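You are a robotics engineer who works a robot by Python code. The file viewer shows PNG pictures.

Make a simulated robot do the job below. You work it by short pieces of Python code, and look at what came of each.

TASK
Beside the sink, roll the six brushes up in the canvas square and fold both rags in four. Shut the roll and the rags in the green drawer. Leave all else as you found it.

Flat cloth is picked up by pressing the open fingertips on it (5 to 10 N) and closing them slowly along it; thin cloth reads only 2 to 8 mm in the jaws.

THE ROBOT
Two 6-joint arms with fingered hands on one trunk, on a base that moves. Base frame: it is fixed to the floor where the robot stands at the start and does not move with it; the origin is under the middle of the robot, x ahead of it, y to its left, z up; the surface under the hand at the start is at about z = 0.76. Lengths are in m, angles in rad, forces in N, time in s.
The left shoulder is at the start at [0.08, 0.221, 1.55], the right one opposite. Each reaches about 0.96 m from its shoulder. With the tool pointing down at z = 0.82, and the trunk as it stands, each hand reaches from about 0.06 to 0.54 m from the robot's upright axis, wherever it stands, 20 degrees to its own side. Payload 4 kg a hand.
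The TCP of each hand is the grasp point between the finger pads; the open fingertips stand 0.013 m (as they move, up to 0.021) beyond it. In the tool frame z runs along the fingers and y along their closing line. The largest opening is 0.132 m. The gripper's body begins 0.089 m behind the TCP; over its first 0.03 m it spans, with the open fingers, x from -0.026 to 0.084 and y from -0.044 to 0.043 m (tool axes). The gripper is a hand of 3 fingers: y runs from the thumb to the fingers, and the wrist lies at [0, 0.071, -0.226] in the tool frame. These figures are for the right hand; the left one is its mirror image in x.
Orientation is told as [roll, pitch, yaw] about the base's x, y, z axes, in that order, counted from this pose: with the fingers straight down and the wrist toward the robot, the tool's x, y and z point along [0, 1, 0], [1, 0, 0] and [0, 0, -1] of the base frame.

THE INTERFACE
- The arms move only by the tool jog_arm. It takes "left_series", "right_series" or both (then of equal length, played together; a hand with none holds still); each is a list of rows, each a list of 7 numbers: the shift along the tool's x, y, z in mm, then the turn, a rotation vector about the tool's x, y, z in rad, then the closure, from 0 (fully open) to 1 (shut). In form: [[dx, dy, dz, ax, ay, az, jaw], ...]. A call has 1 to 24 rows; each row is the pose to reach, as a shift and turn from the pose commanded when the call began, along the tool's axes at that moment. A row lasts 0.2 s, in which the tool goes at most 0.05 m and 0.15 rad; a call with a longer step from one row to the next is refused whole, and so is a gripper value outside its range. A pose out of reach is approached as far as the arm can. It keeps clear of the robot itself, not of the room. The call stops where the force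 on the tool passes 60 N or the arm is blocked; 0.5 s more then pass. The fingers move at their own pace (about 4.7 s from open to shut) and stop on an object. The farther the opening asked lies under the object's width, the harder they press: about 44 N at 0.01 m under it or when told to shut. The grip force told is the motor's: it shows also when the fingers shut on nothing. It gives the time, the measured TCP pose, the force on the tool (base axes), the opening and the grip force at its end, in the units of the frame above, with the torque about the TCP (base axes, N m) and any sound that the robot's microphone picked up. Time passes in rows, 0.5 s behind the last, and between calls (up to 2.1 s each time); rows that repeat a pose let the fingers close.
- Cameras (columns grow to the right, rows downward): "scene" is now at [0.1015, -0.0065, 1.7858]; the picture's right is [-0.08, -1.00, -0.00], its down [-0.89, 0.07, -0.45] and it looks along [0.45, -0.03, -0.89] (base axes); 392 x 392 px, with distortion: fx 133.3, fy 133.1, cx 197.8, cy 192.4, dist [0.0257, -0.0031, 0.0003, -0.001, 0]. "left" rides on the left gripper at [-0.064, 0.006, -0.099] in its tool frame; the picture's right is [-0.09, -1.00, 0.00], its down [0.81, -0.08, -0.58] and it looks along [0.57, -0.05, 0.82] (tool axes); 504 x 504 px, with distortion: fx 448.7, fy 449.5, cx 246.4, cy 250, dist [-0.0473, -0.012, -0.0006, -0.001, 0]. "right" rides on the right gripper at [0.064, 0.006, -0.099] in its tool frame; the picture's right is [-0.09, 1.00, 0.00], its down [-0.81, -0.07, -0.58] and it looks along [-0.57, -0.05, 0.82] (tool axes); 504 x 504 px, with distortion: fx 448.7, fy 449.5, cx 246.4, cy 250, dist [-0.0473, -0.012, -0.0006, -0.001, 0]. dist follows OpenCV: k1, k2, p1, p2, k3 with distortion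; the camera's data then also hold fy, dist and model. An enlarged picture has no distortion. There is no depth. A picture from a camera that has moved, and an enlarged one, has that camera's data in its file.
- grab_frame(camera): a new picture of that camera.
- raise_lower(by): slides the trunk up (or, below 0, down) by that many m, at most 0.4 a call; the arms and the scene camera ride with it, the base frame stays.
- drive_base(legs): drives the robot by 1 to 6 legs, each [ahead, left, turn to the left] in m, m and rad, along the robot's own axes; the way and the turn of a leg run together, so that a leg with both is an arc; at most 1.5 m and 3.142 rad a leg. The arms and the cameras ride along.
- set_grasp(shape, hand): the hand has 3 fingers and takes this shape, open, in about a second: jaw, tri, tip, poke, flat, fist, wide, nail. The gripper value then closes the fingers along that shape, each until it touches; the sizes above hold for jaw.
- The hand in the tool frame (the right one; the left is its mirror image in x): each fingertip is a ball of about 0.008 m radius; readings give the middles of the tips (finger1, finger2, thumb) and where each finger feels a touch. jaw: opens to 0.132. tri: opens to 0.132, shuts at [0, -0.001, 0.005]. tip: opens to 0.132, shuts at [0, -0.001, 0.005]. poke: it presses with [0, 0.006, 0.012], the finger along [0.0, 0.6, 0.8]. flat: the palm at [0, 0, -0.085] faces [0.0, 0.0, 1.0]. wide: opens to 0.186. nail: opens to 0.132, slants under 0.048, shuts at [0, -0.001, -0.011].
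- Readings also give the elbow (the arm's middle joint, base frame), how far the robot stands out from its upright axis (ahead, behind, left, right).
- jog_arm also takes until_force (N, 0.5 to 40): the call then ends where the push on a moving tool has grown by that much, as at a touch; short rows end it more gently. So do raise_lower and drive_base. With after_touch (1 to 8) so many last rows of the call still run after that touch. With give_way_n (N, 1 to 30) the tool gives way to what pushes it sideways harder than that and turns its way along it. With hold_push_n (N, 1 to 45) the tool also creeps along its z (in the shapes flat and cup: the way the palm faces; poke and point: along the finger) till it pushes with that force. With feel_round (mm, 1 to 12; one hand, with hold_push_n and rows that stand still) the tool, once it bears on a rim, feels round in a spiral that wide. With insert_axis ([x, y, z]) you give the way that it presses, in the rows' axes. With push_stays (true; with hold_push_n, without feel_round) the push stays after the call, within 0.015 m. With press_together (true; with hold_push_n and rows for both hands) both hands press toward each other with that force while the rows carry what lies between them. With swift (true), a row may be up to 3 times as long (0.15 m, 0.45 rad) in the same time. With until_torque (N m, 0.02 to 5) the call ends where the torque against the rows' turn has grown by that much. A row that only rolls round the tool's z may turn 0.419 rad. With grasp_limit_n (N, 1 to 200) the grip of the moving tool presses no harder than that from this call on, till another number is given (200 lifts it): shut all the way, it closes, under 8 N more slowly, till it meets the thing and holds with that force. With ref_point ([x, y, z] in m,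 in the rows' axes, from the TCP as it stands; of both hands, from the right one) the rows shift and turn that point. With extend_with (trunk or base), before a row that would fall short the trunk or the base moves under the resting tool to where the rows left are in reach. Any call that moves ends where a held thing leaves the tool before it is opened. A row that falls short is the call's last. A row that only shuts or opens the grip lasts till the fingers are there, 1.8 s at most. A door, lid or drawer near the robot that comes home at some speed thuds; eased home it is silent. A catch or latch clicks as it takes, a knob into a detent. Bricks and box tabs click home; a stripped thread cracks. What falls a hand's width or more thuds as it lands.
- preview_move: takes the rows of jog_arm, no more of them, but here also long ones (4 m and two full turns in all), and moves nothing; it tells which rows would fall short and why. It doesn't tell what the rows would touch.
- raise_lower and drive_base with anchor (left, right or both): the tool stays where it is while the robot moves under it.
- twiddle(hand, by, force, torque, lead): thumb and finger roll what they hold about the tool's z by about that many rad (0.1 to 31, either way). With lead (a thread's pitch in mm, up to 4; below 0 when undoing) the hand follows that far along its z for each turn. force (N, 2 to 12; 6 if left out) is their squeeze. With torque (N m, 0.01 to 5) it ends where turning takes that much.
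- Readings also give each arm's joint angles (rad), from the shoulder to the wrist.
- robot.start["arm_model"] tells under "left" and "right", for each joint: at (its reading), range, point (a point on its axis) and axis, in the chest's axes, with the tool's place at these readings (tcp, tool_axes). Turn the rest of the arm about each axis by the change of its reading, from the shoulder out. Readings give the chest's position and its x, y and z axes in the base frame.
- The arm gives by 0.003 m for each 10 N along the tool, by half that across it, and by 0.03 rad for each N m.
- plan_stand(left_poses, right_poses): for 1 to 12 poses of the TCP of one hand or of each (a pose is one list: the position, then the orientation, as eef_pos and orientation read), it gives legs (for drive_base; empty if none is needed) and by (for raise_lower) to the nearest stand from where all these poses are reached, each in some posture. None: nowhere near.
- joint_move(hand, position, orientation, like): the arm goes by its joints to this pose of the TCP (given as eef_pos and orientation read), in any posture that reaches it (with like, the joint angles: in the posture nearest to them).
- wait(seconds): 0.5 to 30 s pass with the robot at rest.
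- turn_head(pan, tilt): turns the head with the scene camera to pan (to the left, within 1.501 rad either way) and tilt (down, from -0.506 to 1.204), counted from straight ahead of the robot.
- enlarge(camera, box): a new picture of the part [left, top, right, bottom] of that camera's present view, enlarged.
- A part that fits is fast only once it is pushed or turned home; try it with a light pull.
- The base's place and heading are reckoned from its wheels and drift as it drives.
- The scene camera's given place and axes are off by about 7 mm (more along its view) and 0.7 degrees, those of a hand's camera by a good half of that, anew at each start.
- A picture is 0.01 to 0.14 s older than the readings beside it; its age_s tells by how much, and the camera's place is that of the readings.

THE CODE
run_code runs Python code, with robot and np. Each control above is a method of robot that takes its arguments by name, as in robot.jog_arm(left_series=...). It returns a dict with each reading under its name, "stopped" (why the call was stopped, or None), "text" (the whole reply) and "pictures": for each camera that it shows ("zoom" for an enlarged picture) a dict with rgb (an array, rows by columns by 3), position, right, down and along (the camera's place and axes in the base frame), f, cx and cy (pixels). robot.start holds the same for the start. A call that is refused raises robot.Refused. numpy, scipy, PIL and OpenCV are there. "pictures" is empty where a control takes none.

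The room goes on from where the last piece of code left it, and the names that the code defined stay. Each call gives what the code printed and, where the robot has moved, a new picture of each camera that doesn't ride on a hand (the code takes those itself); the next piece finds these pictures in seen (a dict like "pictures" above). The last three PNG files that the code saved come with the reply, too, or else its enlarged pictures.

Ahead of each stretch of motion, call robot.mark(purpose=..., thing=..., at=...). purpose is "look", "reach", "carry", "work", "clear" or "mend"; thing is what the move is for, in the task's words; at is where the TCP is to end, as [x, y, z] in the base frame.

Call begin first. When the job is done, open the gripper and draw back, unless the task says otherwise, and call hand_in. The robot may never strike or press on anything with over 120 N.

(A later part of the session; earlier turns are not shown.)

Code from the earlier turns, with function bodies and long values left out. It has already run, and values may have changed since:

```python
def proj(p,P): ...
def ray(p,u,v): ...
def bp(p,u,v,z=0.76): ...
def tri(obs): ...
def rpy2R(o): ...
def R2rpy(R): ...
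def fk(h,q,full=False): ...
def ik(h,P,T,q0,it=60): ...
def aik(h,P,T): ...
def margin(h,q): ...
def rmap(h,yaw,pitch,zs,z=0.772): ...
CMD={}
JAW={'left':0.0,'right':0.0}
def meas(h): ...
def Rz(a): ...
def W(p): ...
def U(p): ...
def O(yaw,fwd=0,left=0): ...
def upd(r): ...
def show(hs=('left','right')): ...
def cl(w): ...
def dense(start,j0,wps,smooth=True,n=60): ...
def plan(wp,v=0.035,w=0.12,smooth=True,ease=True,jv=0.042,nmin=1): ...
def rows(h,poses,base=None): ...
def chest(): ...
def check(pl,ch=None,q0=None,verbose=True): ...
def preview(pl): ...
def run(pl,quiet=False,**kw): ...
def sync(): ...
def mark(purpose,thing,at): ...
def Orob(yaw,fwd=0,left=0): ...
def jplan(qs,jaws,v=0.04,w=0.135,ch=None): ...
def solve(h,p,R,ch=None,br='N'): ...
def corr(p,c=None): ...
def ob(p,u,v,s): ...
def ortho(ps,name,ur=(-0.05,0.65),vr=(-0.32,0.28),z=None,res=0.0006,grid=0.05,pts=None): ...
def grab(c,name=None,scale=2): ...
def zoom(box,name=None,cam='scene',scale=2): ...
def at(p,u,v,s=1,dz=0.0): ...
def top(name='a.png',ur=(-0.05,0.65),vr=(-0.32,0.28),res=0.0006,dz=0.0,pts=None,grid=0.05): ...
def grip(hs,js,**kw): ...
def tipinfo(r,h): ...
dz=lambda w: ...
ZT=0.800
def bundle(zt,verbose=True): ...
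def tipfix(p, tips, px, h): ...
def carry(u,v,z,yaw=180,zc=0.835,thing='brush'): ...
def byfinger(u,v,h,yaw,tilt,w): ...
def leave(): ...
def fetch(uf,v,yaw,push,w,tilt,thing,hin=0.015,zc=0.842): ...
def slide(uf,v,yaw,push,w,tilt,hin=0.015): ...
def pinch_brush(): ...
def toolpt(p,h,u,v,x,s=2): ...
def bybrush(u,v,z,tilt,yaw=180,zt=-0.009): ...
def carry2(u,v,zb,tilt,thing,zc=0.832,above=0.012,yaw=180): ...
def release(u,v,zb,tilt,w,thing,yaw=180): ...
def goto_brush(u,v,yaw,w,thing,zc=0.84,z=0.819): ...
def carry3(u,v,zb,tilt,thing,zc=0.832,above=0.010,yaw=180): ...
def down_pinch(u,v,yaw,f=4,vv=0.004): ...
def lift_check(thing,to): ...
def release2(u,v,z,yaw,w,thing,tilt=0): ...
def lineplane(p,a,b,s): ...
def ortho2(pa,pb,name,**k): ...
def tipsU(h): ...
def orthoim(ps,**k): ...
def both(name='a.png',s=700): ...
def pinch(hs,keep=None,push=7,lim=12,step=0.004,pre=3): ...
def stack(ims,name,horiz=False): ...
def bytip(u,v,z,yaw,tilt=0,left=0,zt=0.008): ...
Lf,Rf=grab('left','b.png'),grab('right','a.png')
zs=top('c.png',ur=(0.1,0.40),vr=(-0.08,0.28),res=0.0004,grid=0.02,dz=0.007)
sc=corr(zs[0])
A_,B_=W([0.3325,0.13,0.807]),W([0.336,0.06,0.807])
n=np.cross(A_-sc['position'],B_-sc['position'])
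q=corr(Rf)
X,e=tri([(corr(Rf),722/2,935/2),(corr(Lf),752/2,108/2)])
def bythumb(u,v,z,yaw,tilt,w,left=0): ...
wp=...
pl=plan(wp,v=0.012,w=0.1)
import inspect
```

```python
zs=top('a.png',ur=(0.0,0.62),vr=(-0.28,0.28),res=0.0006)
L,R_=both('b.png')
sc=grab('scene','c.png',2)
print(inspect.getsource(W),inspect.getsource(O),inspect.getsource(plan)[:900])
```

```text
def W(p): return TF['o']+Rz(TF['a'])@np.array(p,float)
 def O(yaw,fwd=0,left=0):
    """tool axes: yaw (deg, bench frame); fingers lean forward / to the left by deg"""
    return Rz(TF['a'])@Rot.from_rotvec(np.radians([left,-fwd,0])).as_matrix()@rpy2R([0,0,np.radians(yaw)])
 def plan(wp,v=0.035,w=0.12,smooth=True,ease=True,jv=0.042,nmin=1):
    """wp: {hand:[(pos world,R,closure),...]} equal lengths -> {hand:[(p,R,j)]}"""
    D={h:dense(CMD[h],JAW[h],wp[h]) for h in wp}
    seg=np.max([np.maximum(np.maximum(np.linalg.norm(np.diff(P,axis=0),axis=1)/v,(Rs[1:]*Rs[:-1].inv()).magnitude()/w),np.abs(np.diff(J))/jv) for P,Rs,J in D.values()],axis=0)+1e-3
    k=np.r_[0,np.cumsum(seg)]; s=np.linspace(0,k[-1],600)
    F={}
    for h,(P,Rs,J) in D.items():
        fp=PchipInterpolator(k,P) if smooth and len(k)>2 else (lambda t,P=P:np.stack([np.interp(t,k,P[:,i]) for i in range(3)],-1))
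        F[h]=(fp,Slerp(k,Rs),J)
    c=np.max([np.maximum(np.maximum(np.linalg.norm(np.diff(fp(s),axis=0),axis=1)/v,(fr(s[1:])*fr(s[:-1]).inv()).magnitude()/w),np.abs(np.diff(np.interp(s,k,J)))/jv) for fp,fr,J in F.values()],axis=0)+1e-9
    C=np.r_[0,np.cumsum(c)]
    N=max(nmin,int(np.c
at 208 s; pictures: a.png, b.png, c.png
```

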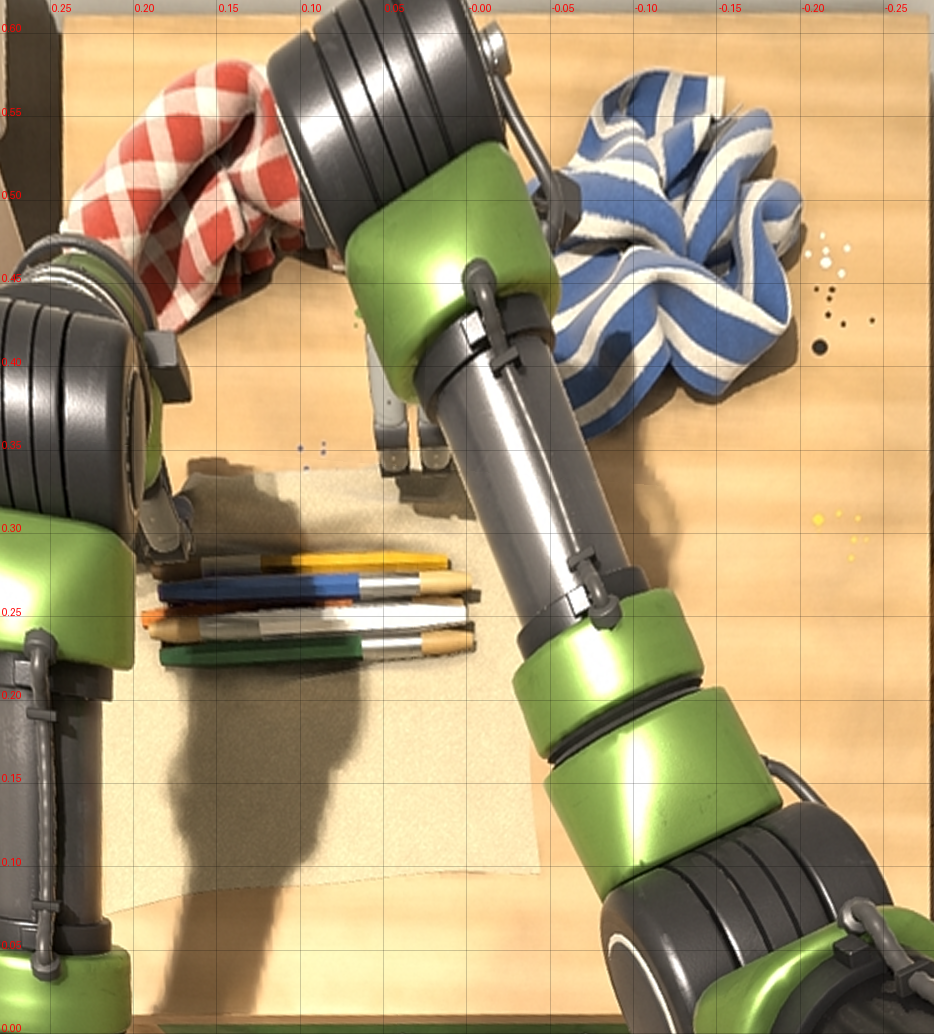

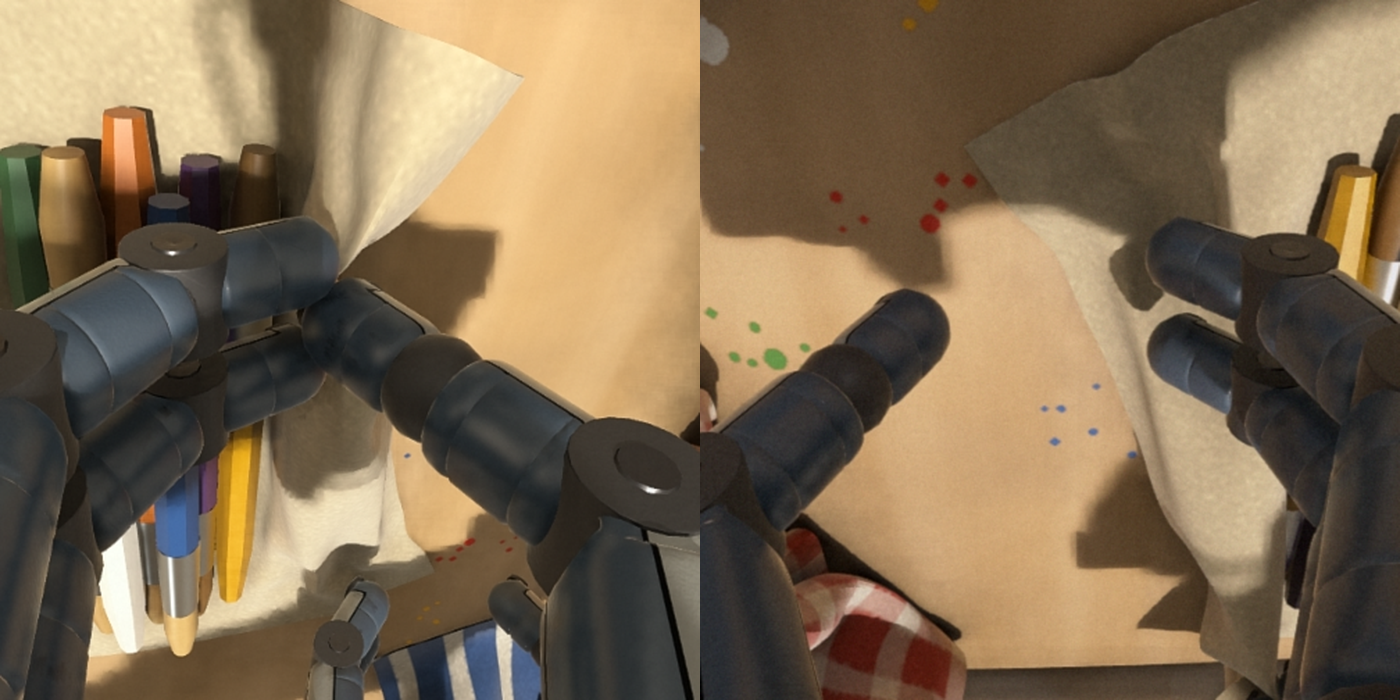

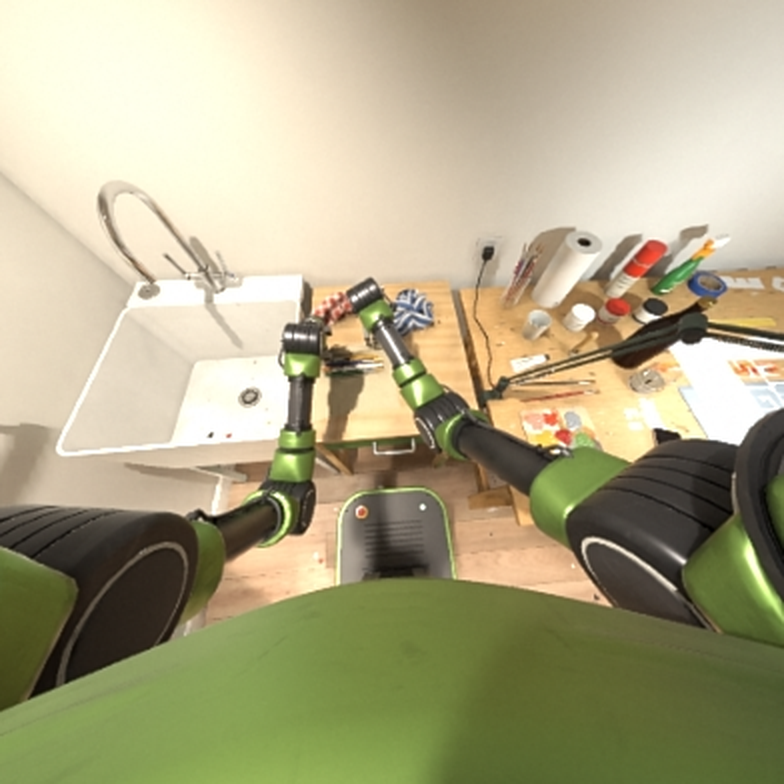

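```python
print(len(pl['right']))
for p,R,j in pl['right']:
    print(np.round(U(p+R@np.array([0,-(0.132*(1-j)/2+0.0088),0.004])),4), round(j,2))
mark('reach','canvas square',pl['right'][-1][0])
r=run(pl)
tipinfo(r,'right')
L,R_=both('b.png')
```

```text
12
[0.3777 0.0338 0.8381] 0.68
[0.3733 0.043  0.8406] 0.66
[0.3689 0.053  0.841 ] 0.65
[0.3646 0.0635 0.8394] 0.63
[0.3604 0.0742 0.8366] 0.62
[0.3575 0.0843 0.8301] 0.62
[0.3526 0.0918 0.8207] 0.62
[0.344  0.0929 0.8136] 0.62
[0.3328 0.0934 0.8135] 0.62
[0.3216 0.0925 0.8135] 0.62
[0.3105 0.091  0.8135] 0.62
[0.305  0.09   0.8135] 0.62
right joints allow a turn about the tool's z of: [1.222, -0.349]
right uvz [0.2759 0.0868 0.8298] rpy [  -9.8  -23.3 -174.8] F [0.6, 0.3, -1.4] w 0.0496 g 0.1 q [-0.476, 0.641, 0.0, 1.103, 0.01, -1.417, -2.669]
t 210.4 stopped None chest [0.0206, -0.1371, 1.3198]
right tips z-ZT [0.0359, 0.0405, 0.0128] tool [[0.0117, 0.0333, 0.0058], [-0.0121, 0.0334, 0.0049], [0.0001, -0.0333, 0.0042]] touch None meanF None
at 210 s; pictures: scene, b.png
```

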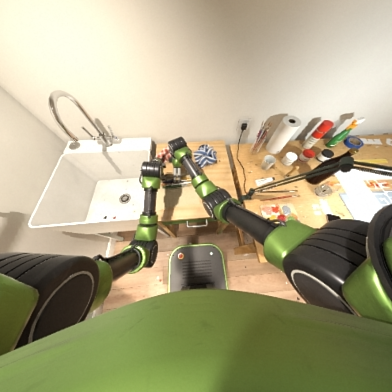

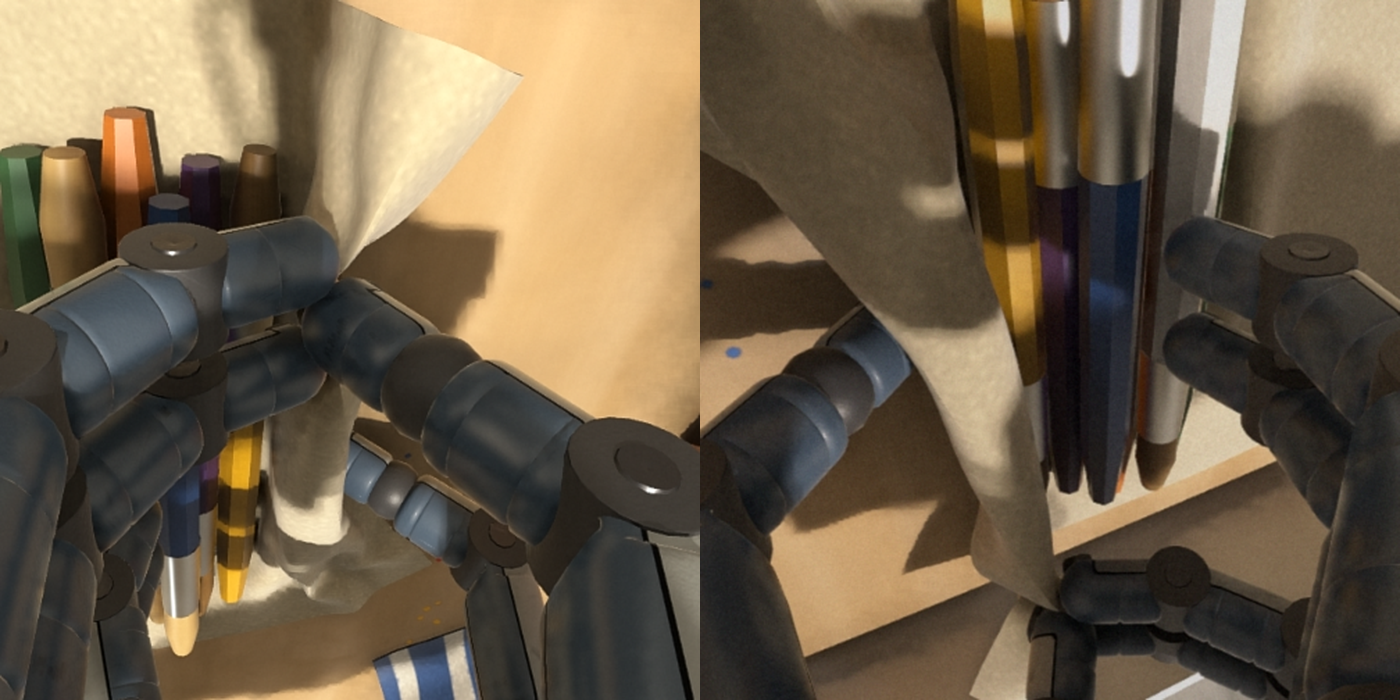

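```python
wp={'right':[bythumb(0.303,0.06,0.8145,183,-25,0.05,4),bythumb(0.302,0.032,0.816,183,-25,0.05,0)]}
pl=plan(wp,v=0.012); check(pl)
for p,R,j in pl['right']:
    w=0.132*(1-j)/2+0.0088
    print(np.round(U(p+R@np.array([0,-w,0.004])),4), np.round(U(p+R@np.array([0.012,w,0.005])),4),np.round(U(p+R@np.array([-0.012,w,0.005])),4))
mark('work','canvas square',pl['right'][-1][0])
r=run(pl)
tipinfo(r,'right')
L,R_=both('b.png')
```

```text
right 6 rows; maxerr 0.0002 bad [] maxdq 0.02 minmargin 0.24 qend [-0.43  0.62  0.    1.15 -0.08 -1.52 -2.76] elbow zmin 1.04
[0.3046 0.0842 0.8137] [0.2427 0.0672 0.8382] [0.2422 0.0909 0.8417]
[0.3038 0.0726 0.8141] [0.2422 0.0559 0.8394] [0.2416 0.0797 0.8423]
[0.3031 0.0611 0.8145] [0.2418 0.0446 0.8407] [0.241  0.0685 0.8429]
[0.3026 0.0494 0.8151] [0.2414 0.0334 0.8418] [0.2405 0.0573 0.8433]
[0.3022 0.0378 0.8157] [0.2411 0.0221 0.8428] [0.24   0.0461 0.8437]
[0.302 0.032 0.816] [0.241  0.0165 0.8434] [0.2398 0.0404 0.8439]
right joints allow a turn about the tool's z of: [1.396, -0.175]
right uvz [0.2727 0.0306 0.834 ] rpy [  -1.6  -25.1 -176.6] F [0.3, -0.5, -2.0] w 0.0496 g 0.1 q [-0.438, 0.614, 0.0, 1.168, -0.075, -1.529, -2.759]
t 212.2 stopped None chest [0.0208, -0.1371, 1.3198]
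right tips z-ZT [0.0426, 0.044, 0.0161] tool [[0.0117, 0.0333, 0.0058], [-0.0121, 0.0334, 0.0049], [0.0001, -0.0333, 0.0042]] touch None meanF None
at 212 s; pictures: scene, b.png
```

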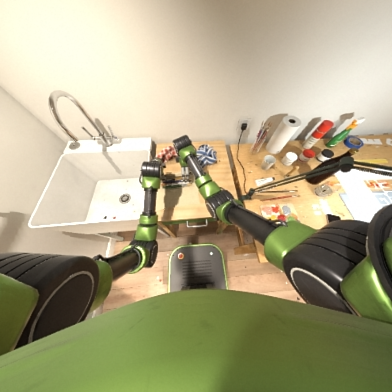

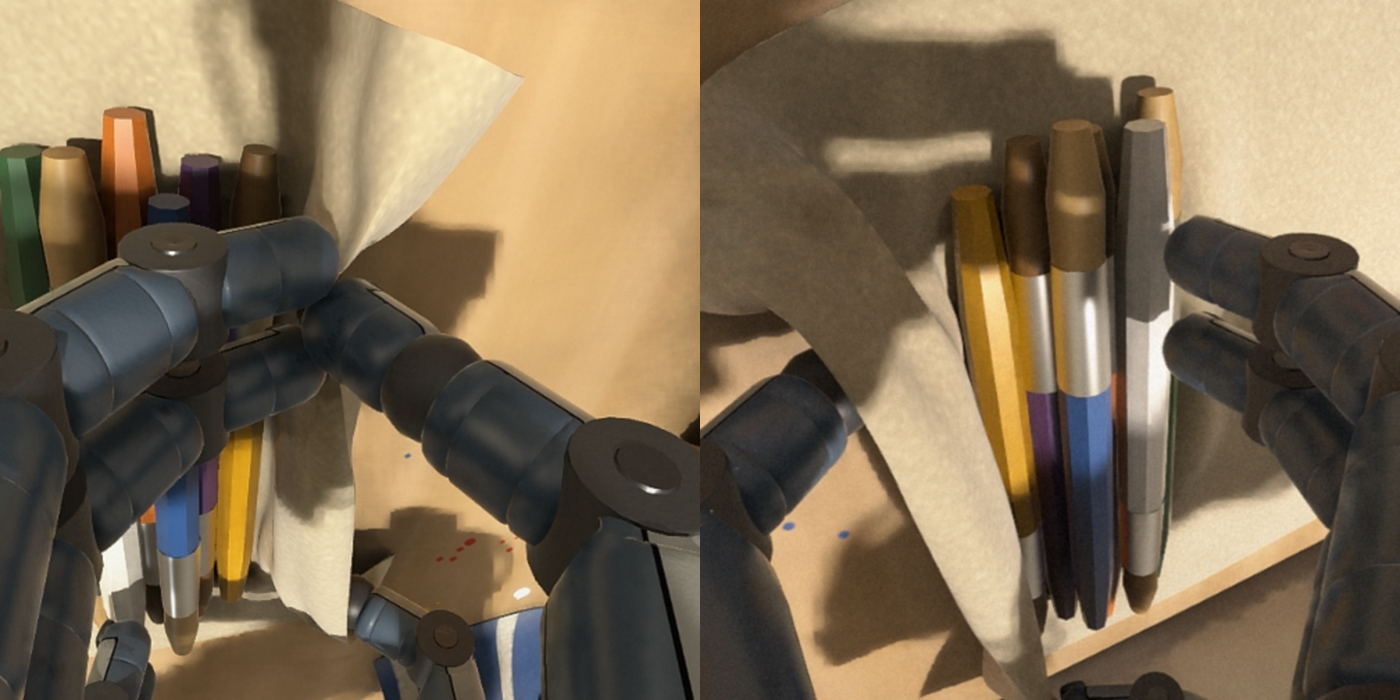

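```python
j=JAW['left']
wp={'right':[bythumb(0.298,0.031,0.824,183,-24,0.05),bythumb(0.286,0.030,0.837,183,-20,0.05),bythumb(0.265,0.028,0.8415,183,-16,0.05),bythumb(0.247,0.027,0.8415,183,-13,0.05)],
    'left':[bytip(0.279,0.168,0.851,-176,15)+(j,),bytip(0.270,0.168,0.849,-176,20)+(j,),bytip(0.257,0.168,0.844,-176,26)+(j,),bytip(0.246,0.168,0.840,-176,30)+(j,)]}
pl=plan(wp,v=0.010,w=0.05); check(pl); preview(pl)
mark('work','canvas square',pl['left'][-1][0])
r=run(pl)
tipinfo(r,'right');tipinfo(r,'left')
L,R_=both('b.png')
zs=top('a.png',ur=(0.05,0.42),vr=(-0.08,0.26),res=0.0004)
```

```text
right 8 rows; maxerr 0.0001 bad [] maxdq 0.09 minmargin 0.24 qend [-0.52  0.36  0.    1.64 -0.19 -1.56 -2.72] elbow zmin 0.98
left 8 rows; maxerr 0.0001 bad [] maxdq 0.07 minmargin 0.09 qend [-0.19 -0.19  0.    2.05 -0.36 -0.69 -2.74] elbow zmin 0.94
min wrist dist 0.198
every row is in reach
left fingertips at the last pose, as now bent (base frame): [[0.541, 0.109, 0.841], [0.545, 0.085, 0.84], [0.551, 0.099, 0.849]]
right fingertips at the last pose, as now bent (base frame): [[0.506, -0.065, 0.855], [0.502, -0.042, 0.856], [0.569, -0.042, 0.841]]
left joints allow a turn about the tool's z of: [0.0, -2.094] | right joints allow a turn about the tool's z of: [1.047, -0.175]
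right uvz [0.2153 0.0252 0.8529] rpy [  -0.8  -13.  -176.9] F [0.5, 0.1, -1.3] w 0.0496 g 0.0 q [-0.52, 0.354, 0.0, 1.648, -0.195, -1.567, -2.717]
left uvz [0.2421 0.168  0.8473] rpy [   2.1   29.9 -175.4] F [0.0, 0.7, 0.1] w 0.0042 g 12.0 q [-0.188, -0.194, 0.0, 2.061, -0.365, -0.689, -2.737]
t 214.4 stopped None chest [0.0199, -0.1373, 1.3198]
right tips z-ZT [0.0546, 0.0558, 0.0413] tool [[0.0117, 0.0333, 0.0058], [-0.0121, 0.0334, 0.0049], [0.0001, -0.0333, 0.0042]] touch None meanF None
left tips z-ZT [0.041, 0.041, 0.0484] tool [[-0.0128, 0.0063, 0.0032], [0.0131, 0.0069, 0.0038], [0.0, -0.0047, 0.0014]] touch None meanF None
at 214 s; pictures: scene, b.png, a.png
```

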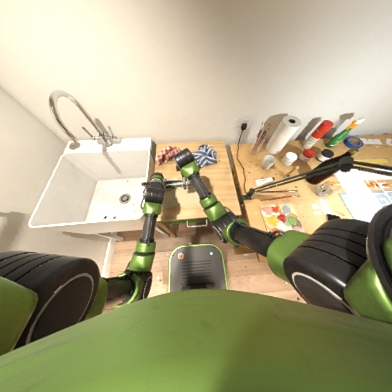

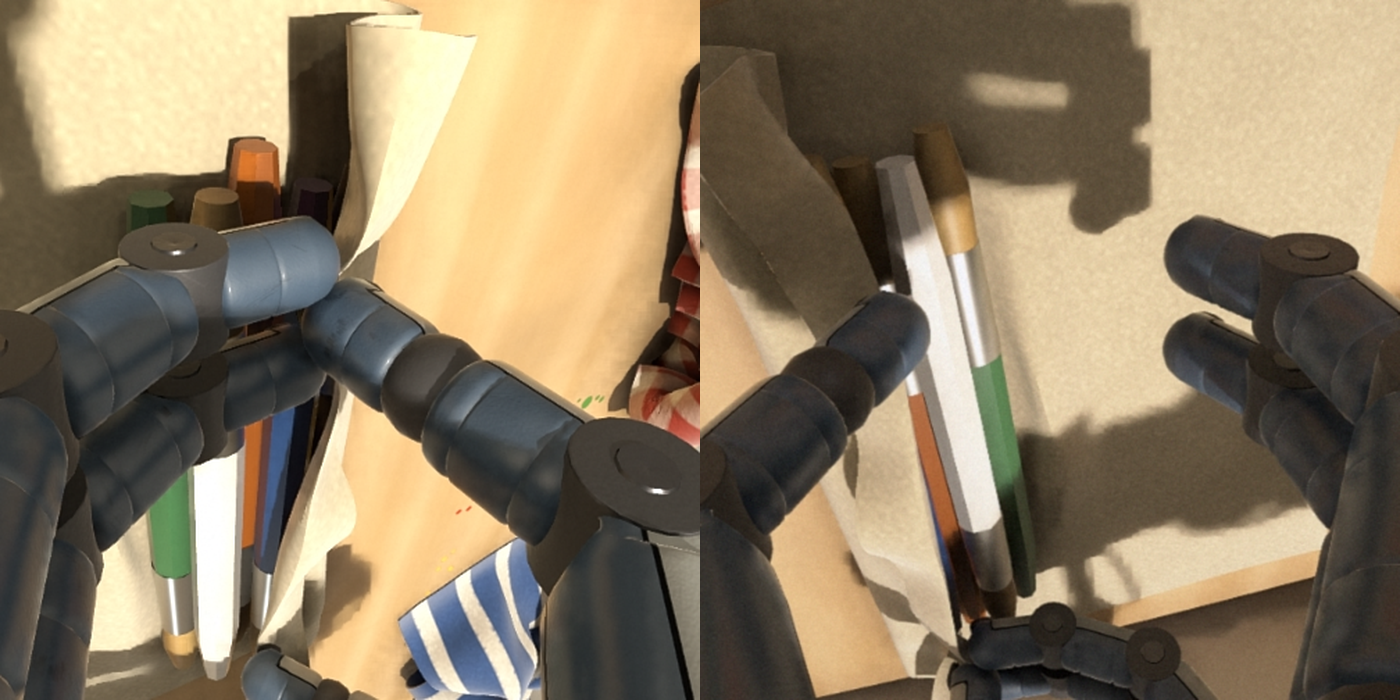

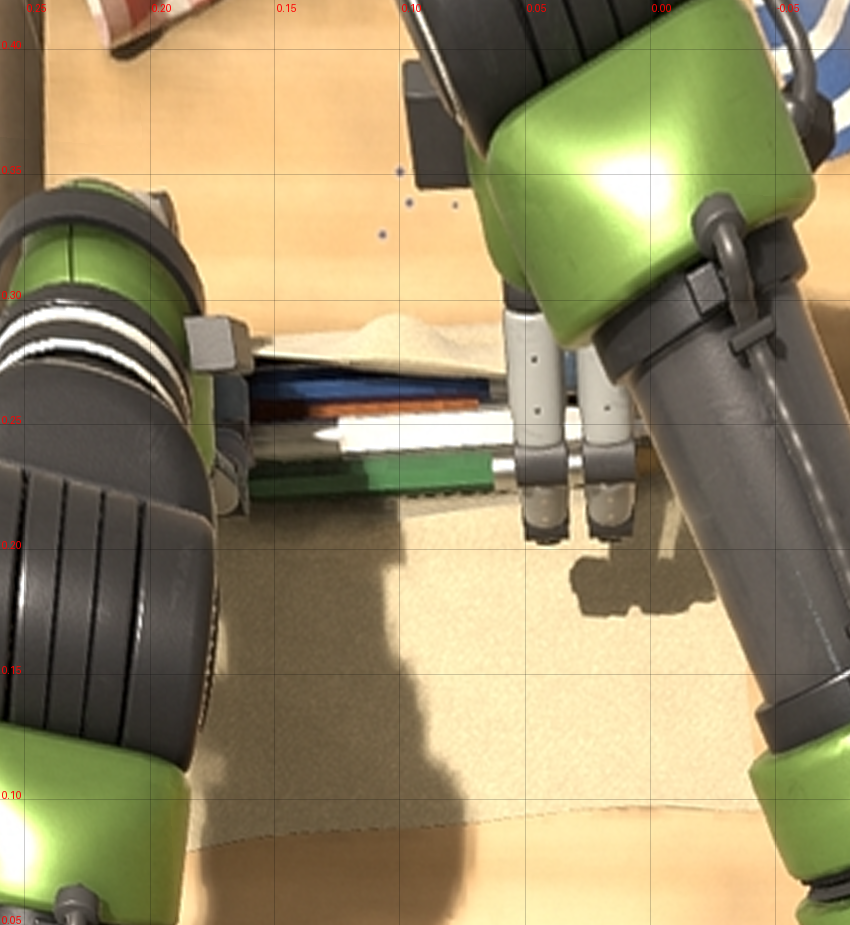

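```python
zl=zoom([180,0,380,200],'a.png','left',2)
zl2=zoom([110,290,320,500],'b.png','left',2)
zr=zoom([0,0,260,504],'c.png','right',2)
print(zr['rgb'].shape)
```

```text
(504, 504, 3)
at 214 s; pictures: a.png, b.png, c.png
```

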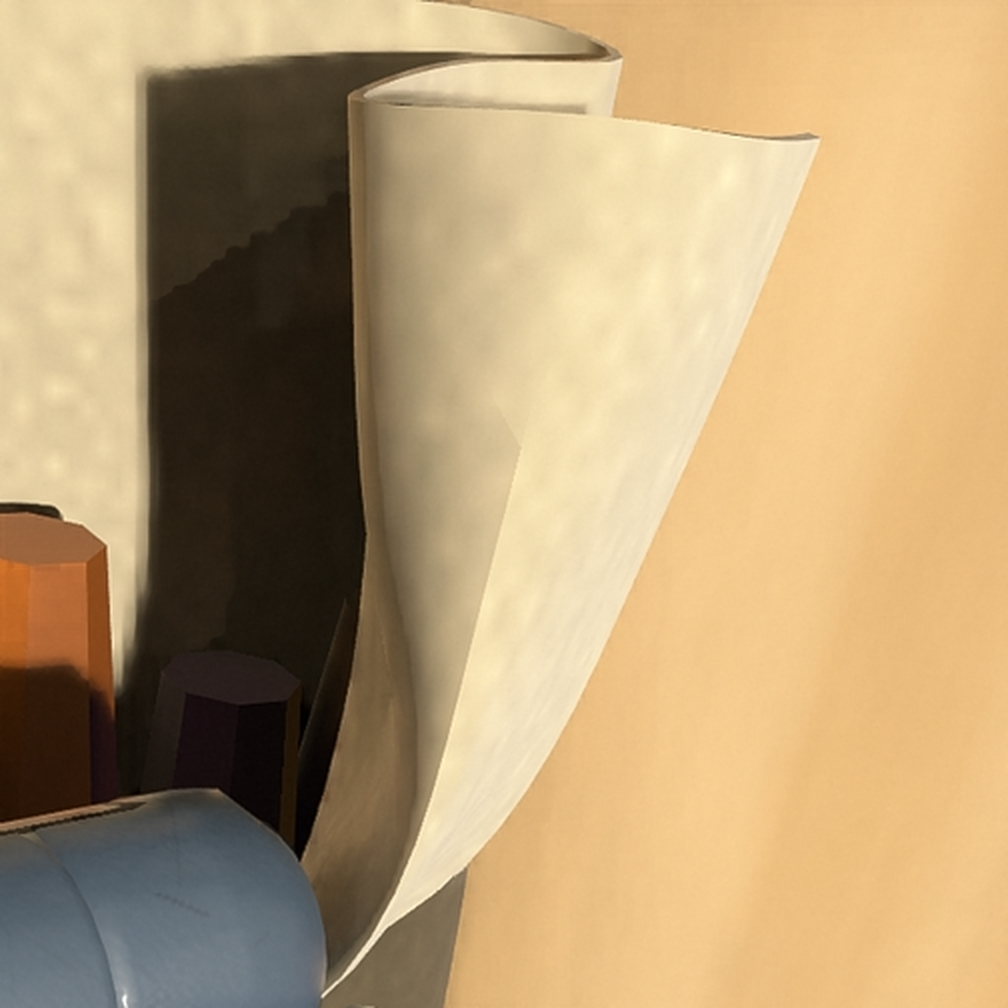

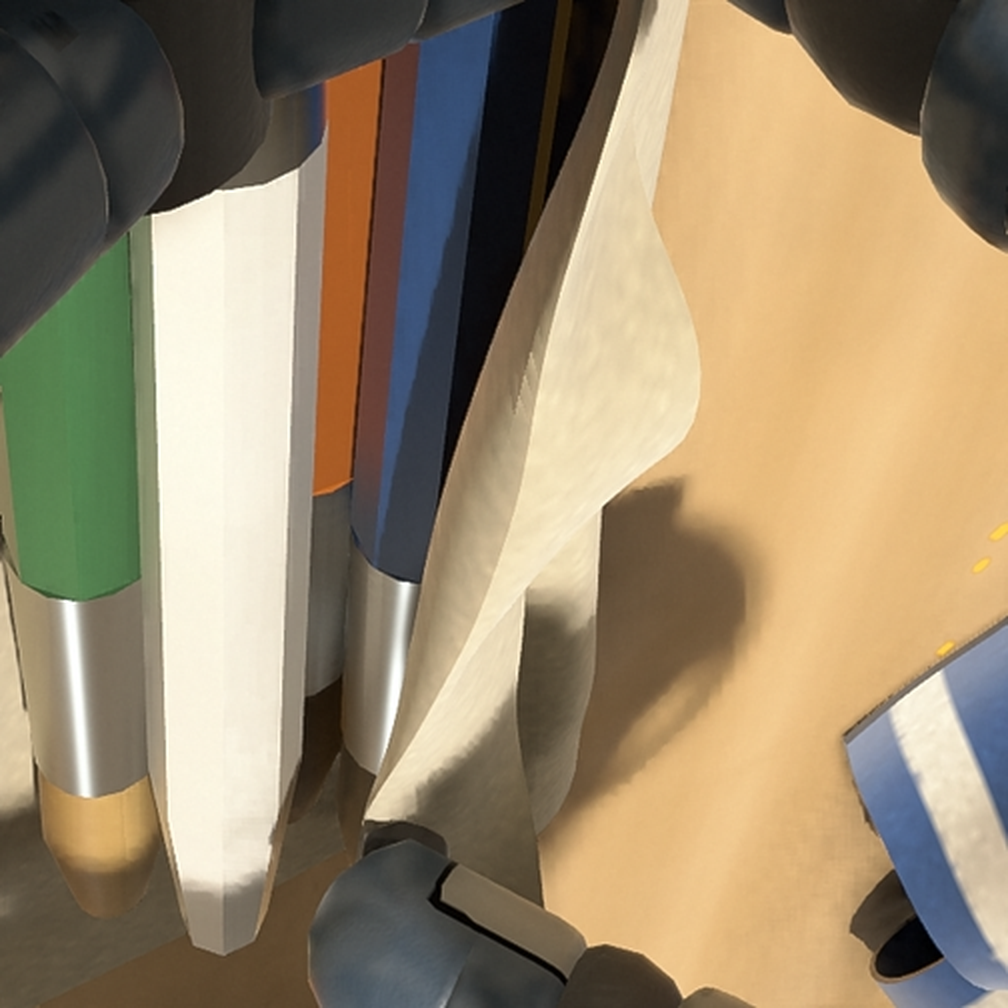

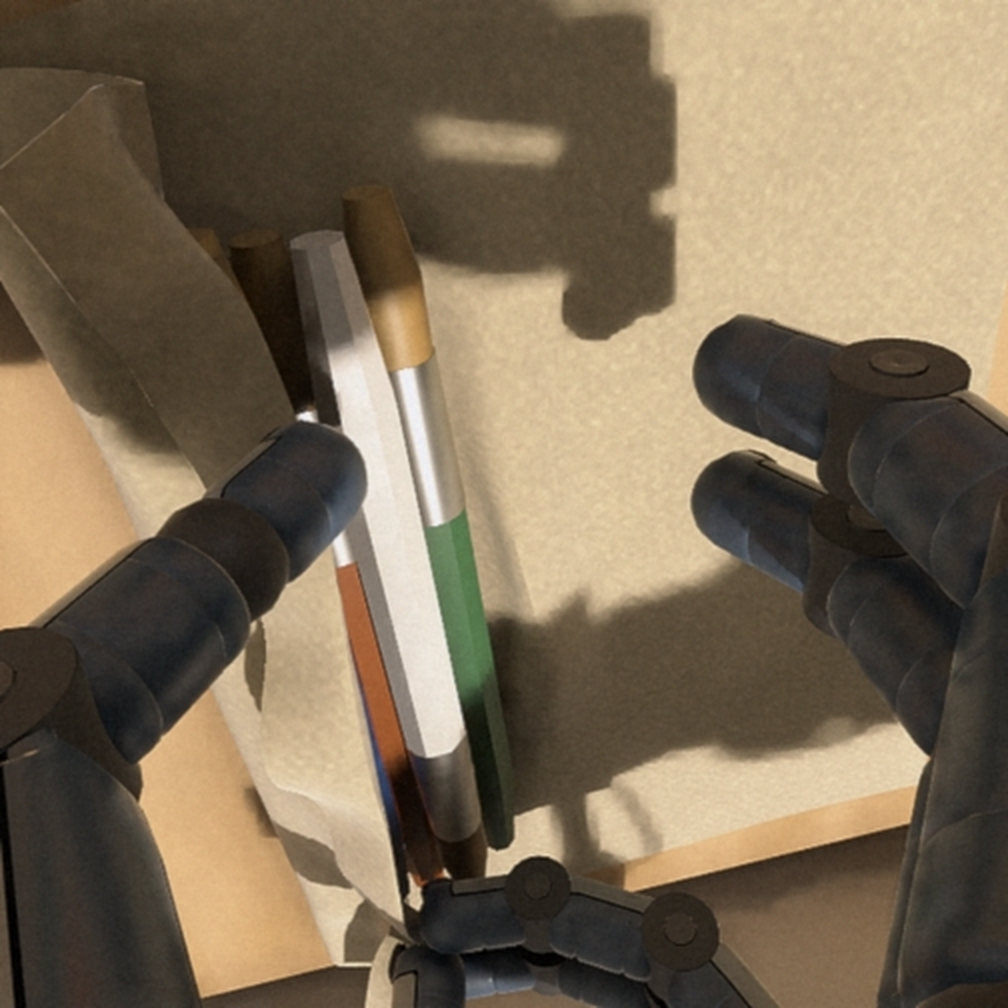

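```python
zr1=zoom([0,10,180,190],'a.png','right',2)
zr2=zoom([80,330,254,504],'b.png','right',2)
sc=grab('scene'); c=proj(corr(sc),W([0.26,0.1,0.82]))
zs1=zoom([c[0]-20,c[1]-20,c[0]+20,c[1]+20],'c.png','scene',2)
```

```text
at 214 s; pictures: a.png, b.png, c.png
```

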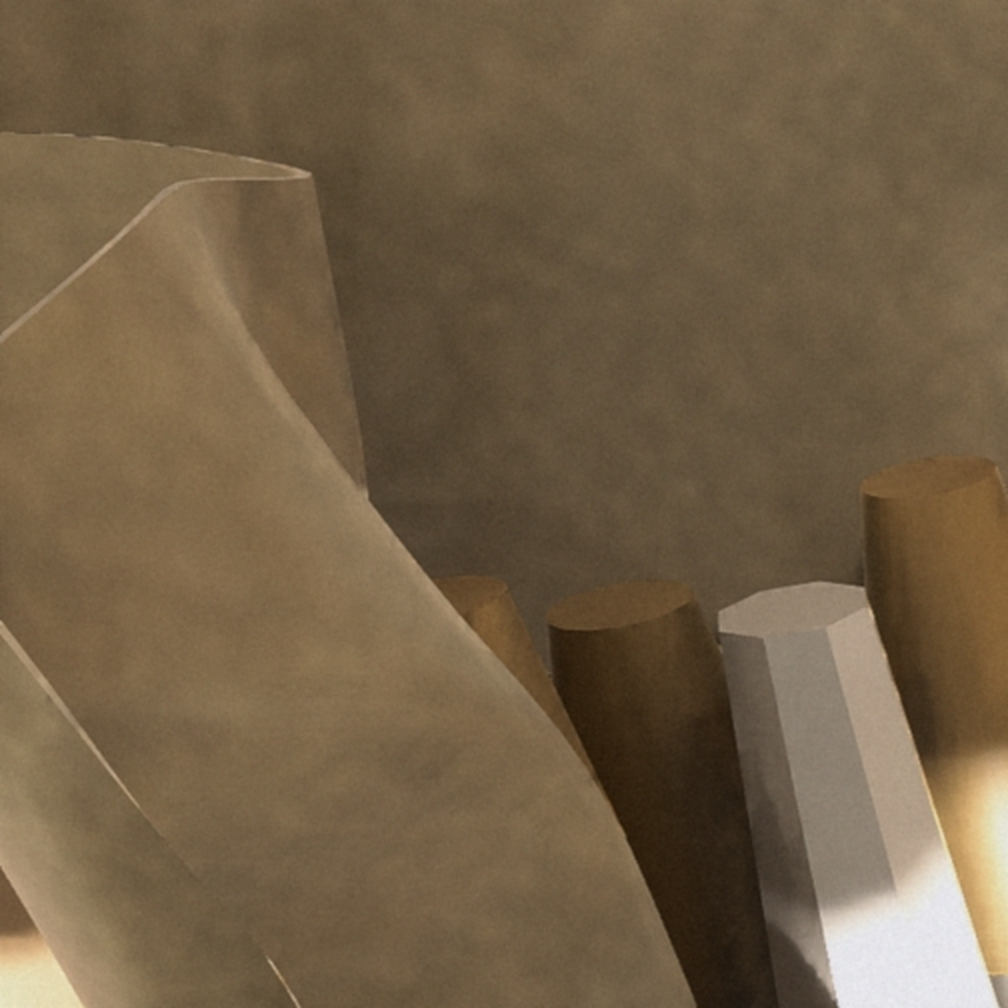

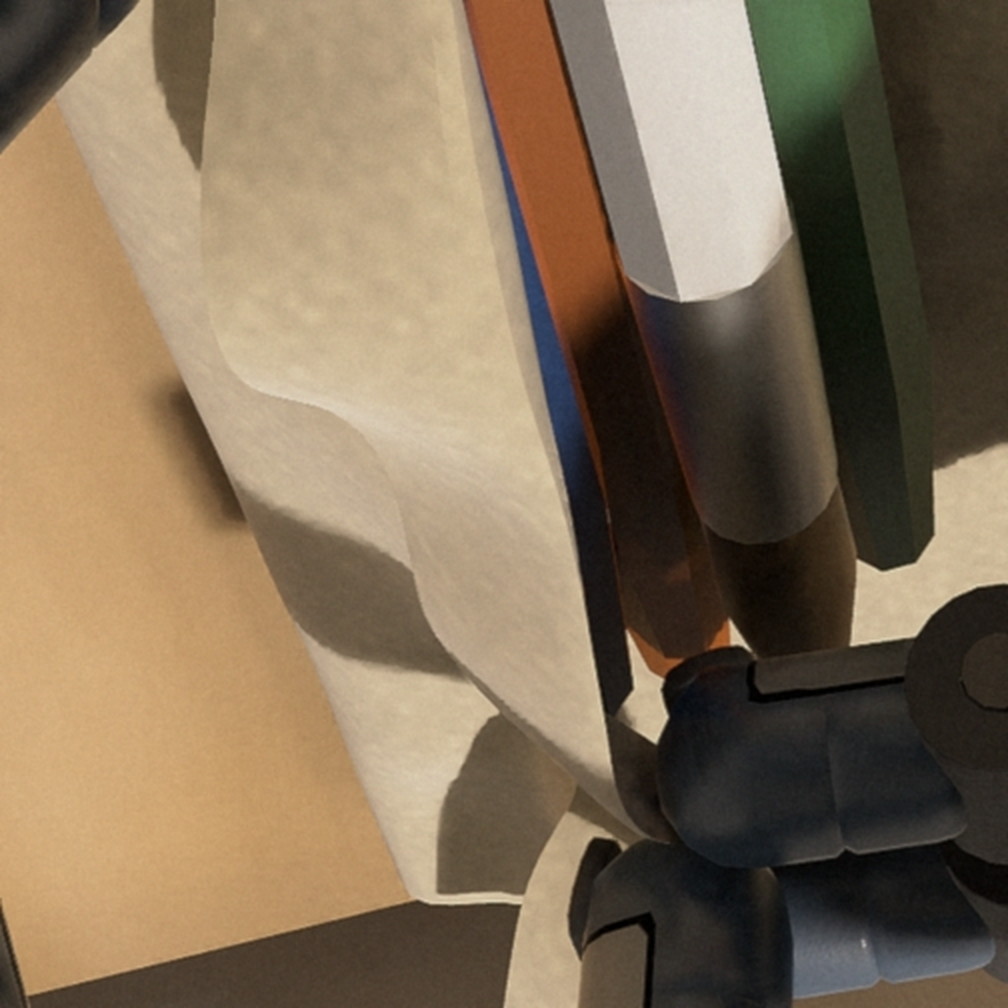

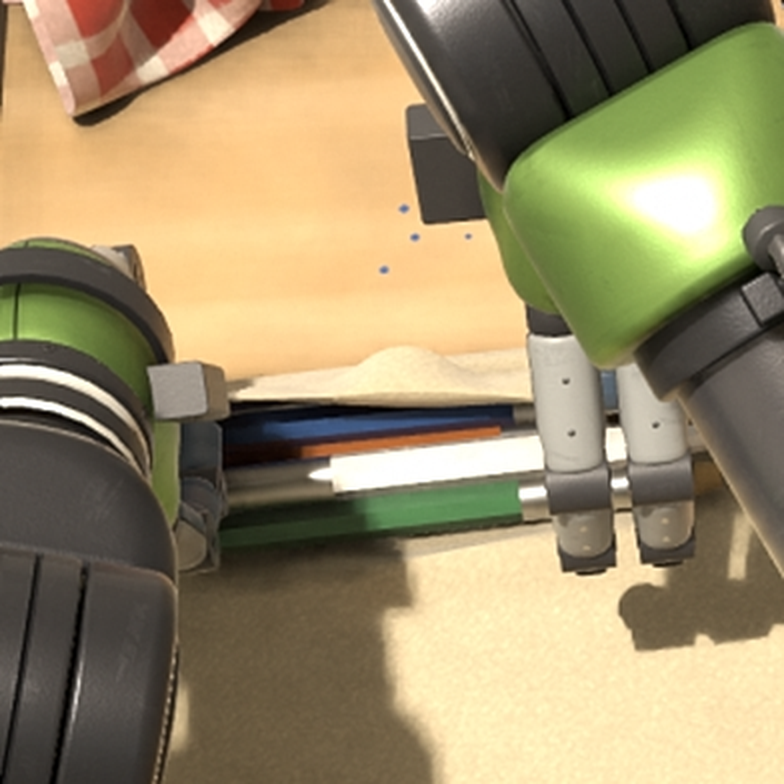

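```python
def curve3(pa,A,pb,B,sa=2,sb=2):
    qa,qb=corr(pa),corr(pb); B=np.array(B,float); t=np.linspace(0,len(B)-1,400); Bd=np.c_[np.interp(t,range(len(B)),B[:,0]),np.interp(t,range(len(B)),B[:,1])]
    out=[]
    for a in A:
        best=[]
        for b in Bd:
            X,e=tri([(qa,(a[0]+.5)/sa-.5,(a[1]+.5)/sa-.5),(qb,(b[0]+.5)/sb-.5,(b[1]+.5)/sb-.5)]); best.append((np.hypot(*e[0])+np.hypot(*e[1]),U(X),b))
        es=np.array([b[0] for b in best]); idx=[i for i in range(len(es)) if es[i]<3 and es[i]<=es[max(0,i-8):i+9].min()]
        print(a,[(np.round(best[i][1],4).tolist(),np.round(best[i][2]).tolist(),round(es[i],1)) for i in idx][:3])
EL=[(622,130),(655,215),(685,290),(699,380),(690,432),(603,502),(525,590),(518,700),(540,880)]
ER=[(215,0),(210,120),(202,230),(207,310),(240,380),(330,410),(375,450),(400,490),(420,600),(470,680),(620,825)]
print('edge'); curve3(zl2,EL,zr2,ER)
FL=[(615,50),(570,160),(510,290),(460,420),(425,560),(400,700)]
FR=[(462,0),(490,150),(520,300),(560,470),(590,630),(615,790)]
print('fold'); curve3(zl2,FL,zr2,FR)
for z in (0.83,0.835,0.84,0.845): print(z,np.round(at(zs1,400,347,2,z-ZT),4),np.round(at(zs1,400,405,2,z-ZT),4),np.round(at(zs1,260,400,2,z-ZT),4))
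print(np.round(U(corr(zl2)['position']),3),np.round(U(corr(zr2)['position']),3))
```

```text
edge
(622, 130) [([0.2715, 0.1033, 0.8193], [204.0, 208.0], np.float64(0.2))]
(655, 215) [([0.2707, 0.1007, 0.8273], [204.0, 266.0], np.float64(0.2)), ([0.2647, 0.1098, 0.8344], [313.0, 404.0], np.float64(0.4)), ([0.2595, 0.1177, 0.8406], [406.0, 525.0], np.float64(0.2))]
(685, 290) [([0.2692, 0.1, 0.8352], [222.0, 342.0], np.float64(0.2)), ([0.2673, 0.1029, 0.8372], [257.0, 386.0], np.float64(0.2)), ([0.2587, 0.1163, 0.8468], [417.0, 586.0], np.float64(0.2))]
(699, 380) [([0.2673, 0.0967, 0.8415], [240.0, 379.0], np.float64(1.7)), ([0.2571, 0.1133, 0.8524], [437.0, 628.0], np.float64(0.2)), ([0.2571, 0.1135, 0.8525], [439.0, 630.0], np.float64(0.2))]
(690, 432) [([0.2673, 0.091, 0.8423], [220.0, 337.0], np.float64(0.2)), ([0.2654, 0.0943, 0.8443], [259.0, 386.0], np.float64(0.2)), ([0.2576, 0.1076, 0.8526], [417.0, 583.0], np.float64(0.2))]
(603, 502) [([0.2648, 0.0761, 0.8367], [210.0, 114.0], np.float64(0.2))]
(525, 590) []
(518, 700) []
(540, 880) []
fold
(615, 50) [([0.2484, 0.1419, 0.846], [607.0, 736.0], np.float64(0.3))]
(570, 160) [([0.248, 0.1307, 0.8443], [591.0, 634.0], np.float64(0.2))]
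(510, 290) [([0.2478, 0.1142, 0.8405], [558.0, 461.0], np.float64(0.2))]
(460, 420) [([0.2481, 0.0952, 0.8368], [511.0, 254.0], np.float64(0.2))]
(425, 560) [([0.2478, 0.0764, 0.836], [473.0, 58.0], np.float64(0.2))]
(400, 700) []
0.83 [0.274  0.0973 0.83  ] [0.252  0.0974 0.83  ] [0.2573 0.1422 0.83  ]
0.835 [0.2707 0.0966 0.835 ] [0.2488 0.0967 0.835 ] [0.2541 0.1412 0.835 ]
0.84 [0.2674 0.0959 0.84  ] [0.2457 0.096  0.84  ] [0.2509 0.1401 0.84  ]
0.845 [0.2641 0.0952 0.845 ] [0.2425 0.0953 0.845 ] [0.2478 0.1391 0.845 ]
[0.186 0.229 0.928] [ 0.236 -0.046  0.958]
at 214 s; pictures: none, as the robot has not moved
```

```python
wp={'right':[bythumb(0.262,0.040,0.855,183,-20,0.05),bythumb(0.292,0.080,0.850,183,-34,0.047),bythumb(0.296,0.094,0.829,183,-40,0.045),bythumb(0.285,0.095,0.828,183,-40,0.045)]}
pl1=plan(wp,v=0.03,w=0.1); res=check(pl1); preview(pl1)
for p,R,j in pl1['right']:
    w=0.132*(1-j)/2+0.0088
    print(np.round(U(p+R@np.array([0,-w,0.004])),4), np.round(U(p+R@np.array([0.012,w,0.005])),4),np.round(U(p+R@np.array([-0.012,w,0.005])),4))
print(np.round(U(res['right'][-1][4]),3),np.round(U(res['right'][-1][3]),3))
```

```text
right 7 rows; maxerr 0.0001 bad [] maxdq 0.46 minmargin 0.27 qend [-0.49  0.95  0.    0.54  0.03 -1.48 -2.7 ] elbow zmin 0.99
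every row is in reach
right fingertips at the last pose, as now bent (base frame): [[0.551, 0.009, 0.868], [0.547, 0.033, 0.869], [0.6, 0.031, 0.826]]
[0.2522 0.031  0.8483] [0.1874 0.0155 0.8651] [0.1862 0.0394 0.8654]
[0.2626 0.0407 0.8549] [0.1996 0.0252 0.8771] [0.1985 0.0491 0.8776]
[0.2743 0.0538 0.8532] [0.2143 0.0383 0.8803] [0.2132 0.0623 0.8808]
[0.2857 0.0688 0.8515] [0.2291 0.0534 0.883 ] [0.2281 0.0774 0.8836]
[0.293  0.0826 0.8486] [0.2403 0.0672 0.8841] [0.2392 0.0912 0.8849]
[0.2961 0.0939 0.8294] [0.2478 0.0787 0.8683] [0.2468 0.1026 0.8691]
[0.285 0.095 0.828] [0.2369 0.0797 0.867 ] [0.236  0.1037 0.8678]
[0.354 0.09  1.069] [ 0.055 -0.068  1.133]
at 214 s; pictures: scene
```

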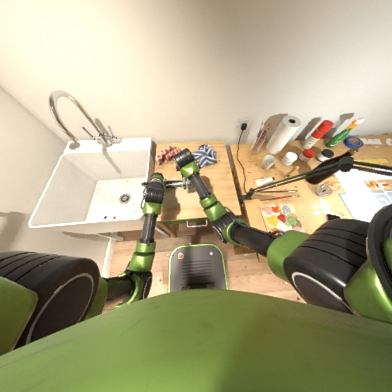

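```python
wp={'right':[bythumb(0.262,0.040,0.855,183,-19,0.05),bythumb(0.290,0.080,0.850,183,-31,0.047),bythumb(0.294,0.093,0.831,183,-36,0.045),bythumb(0.286,0.095,0.828,183,-36,0.045)]}
pl1=plan(wp,v=0.025,w=0.09)
c0,j0=CMD['right'],JAW['right']; CMD['right']=pl1['right'][-1][:2]; JAW['right']=pl1['right'][-1][2]
pl2=plan({'right':[bythumb(0.275,0.095,0.832,183,-36,0.043),bythumb(0.264,0.094,0.8385,183,-36,0.040),bythumb(0.259,0.090,0.840,183,-36,0.038)]},v=0.008,ease=False)
CMD['right'],JAW['right']=c0,j0
pl={'right':pl1['right']+pl2['right']}; check(pl)
mark('mend','canvas square',pl['right'][-1][0])
r=run(pl); tipinfo(r,'right')
L,R_=both('b.png')
```

```text
right 10 rows; maxerr 0.0002 bad [] maxdq 0.30 minmargin 0.28 qend [-0.51  0.75  0.    0.96 -0.   -1.64 -2.68] elbow zmin 0.99
right joints allow a turn about the tool's z of: [0.873, -0.349]
right uvz [0.2387 0.0888 0.8595] rpy [  -1.9  -35.7 -176.3] F [0.9, -0.7, -1.1] w 0.0394 g 0.0 q [-0.52, 0.742, 0.0, 0.988, -0.01, -1.649, -2.674]
t 217.0 stopped None chest [0.0203, -0.137, 1.3198]
right tips z-ZT [0.0712, 0.0723, 0.0399] tool [[0.0116, 0.0272, 0.0047], [-0.0118, 0.027, 0.004], [-0.0003, -0.0278, 0.0042]] touch None meanF None
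at 217 s; pictures: scene, b.png
```

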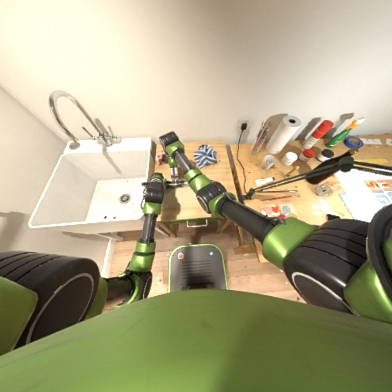

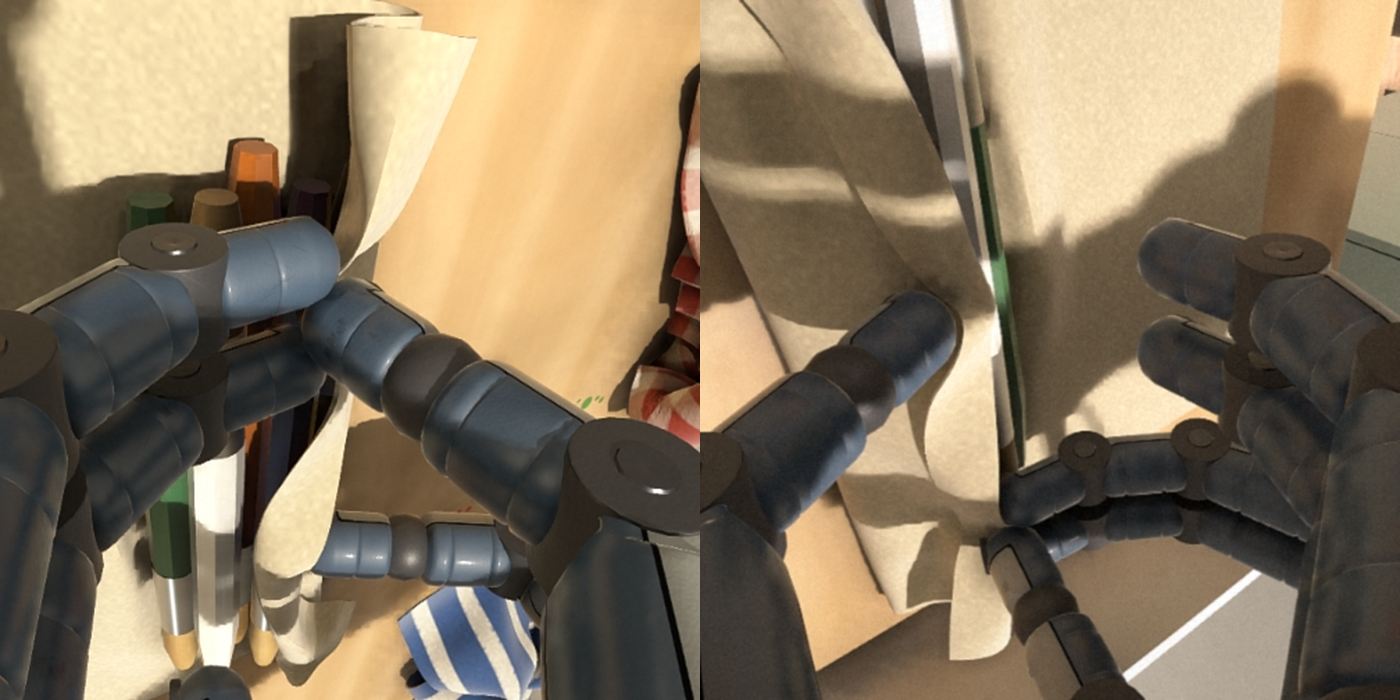

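```python
zl2=zoom([140,290,350,500],'a.png','left',2)
zr2=zoom([60,150,320,410],'b.png','right',2)
zr1=zoom([0,0,250,250],'c.png','right',2)
```

```text
at 217 s; pictures: a.png, b.png, c.png
```

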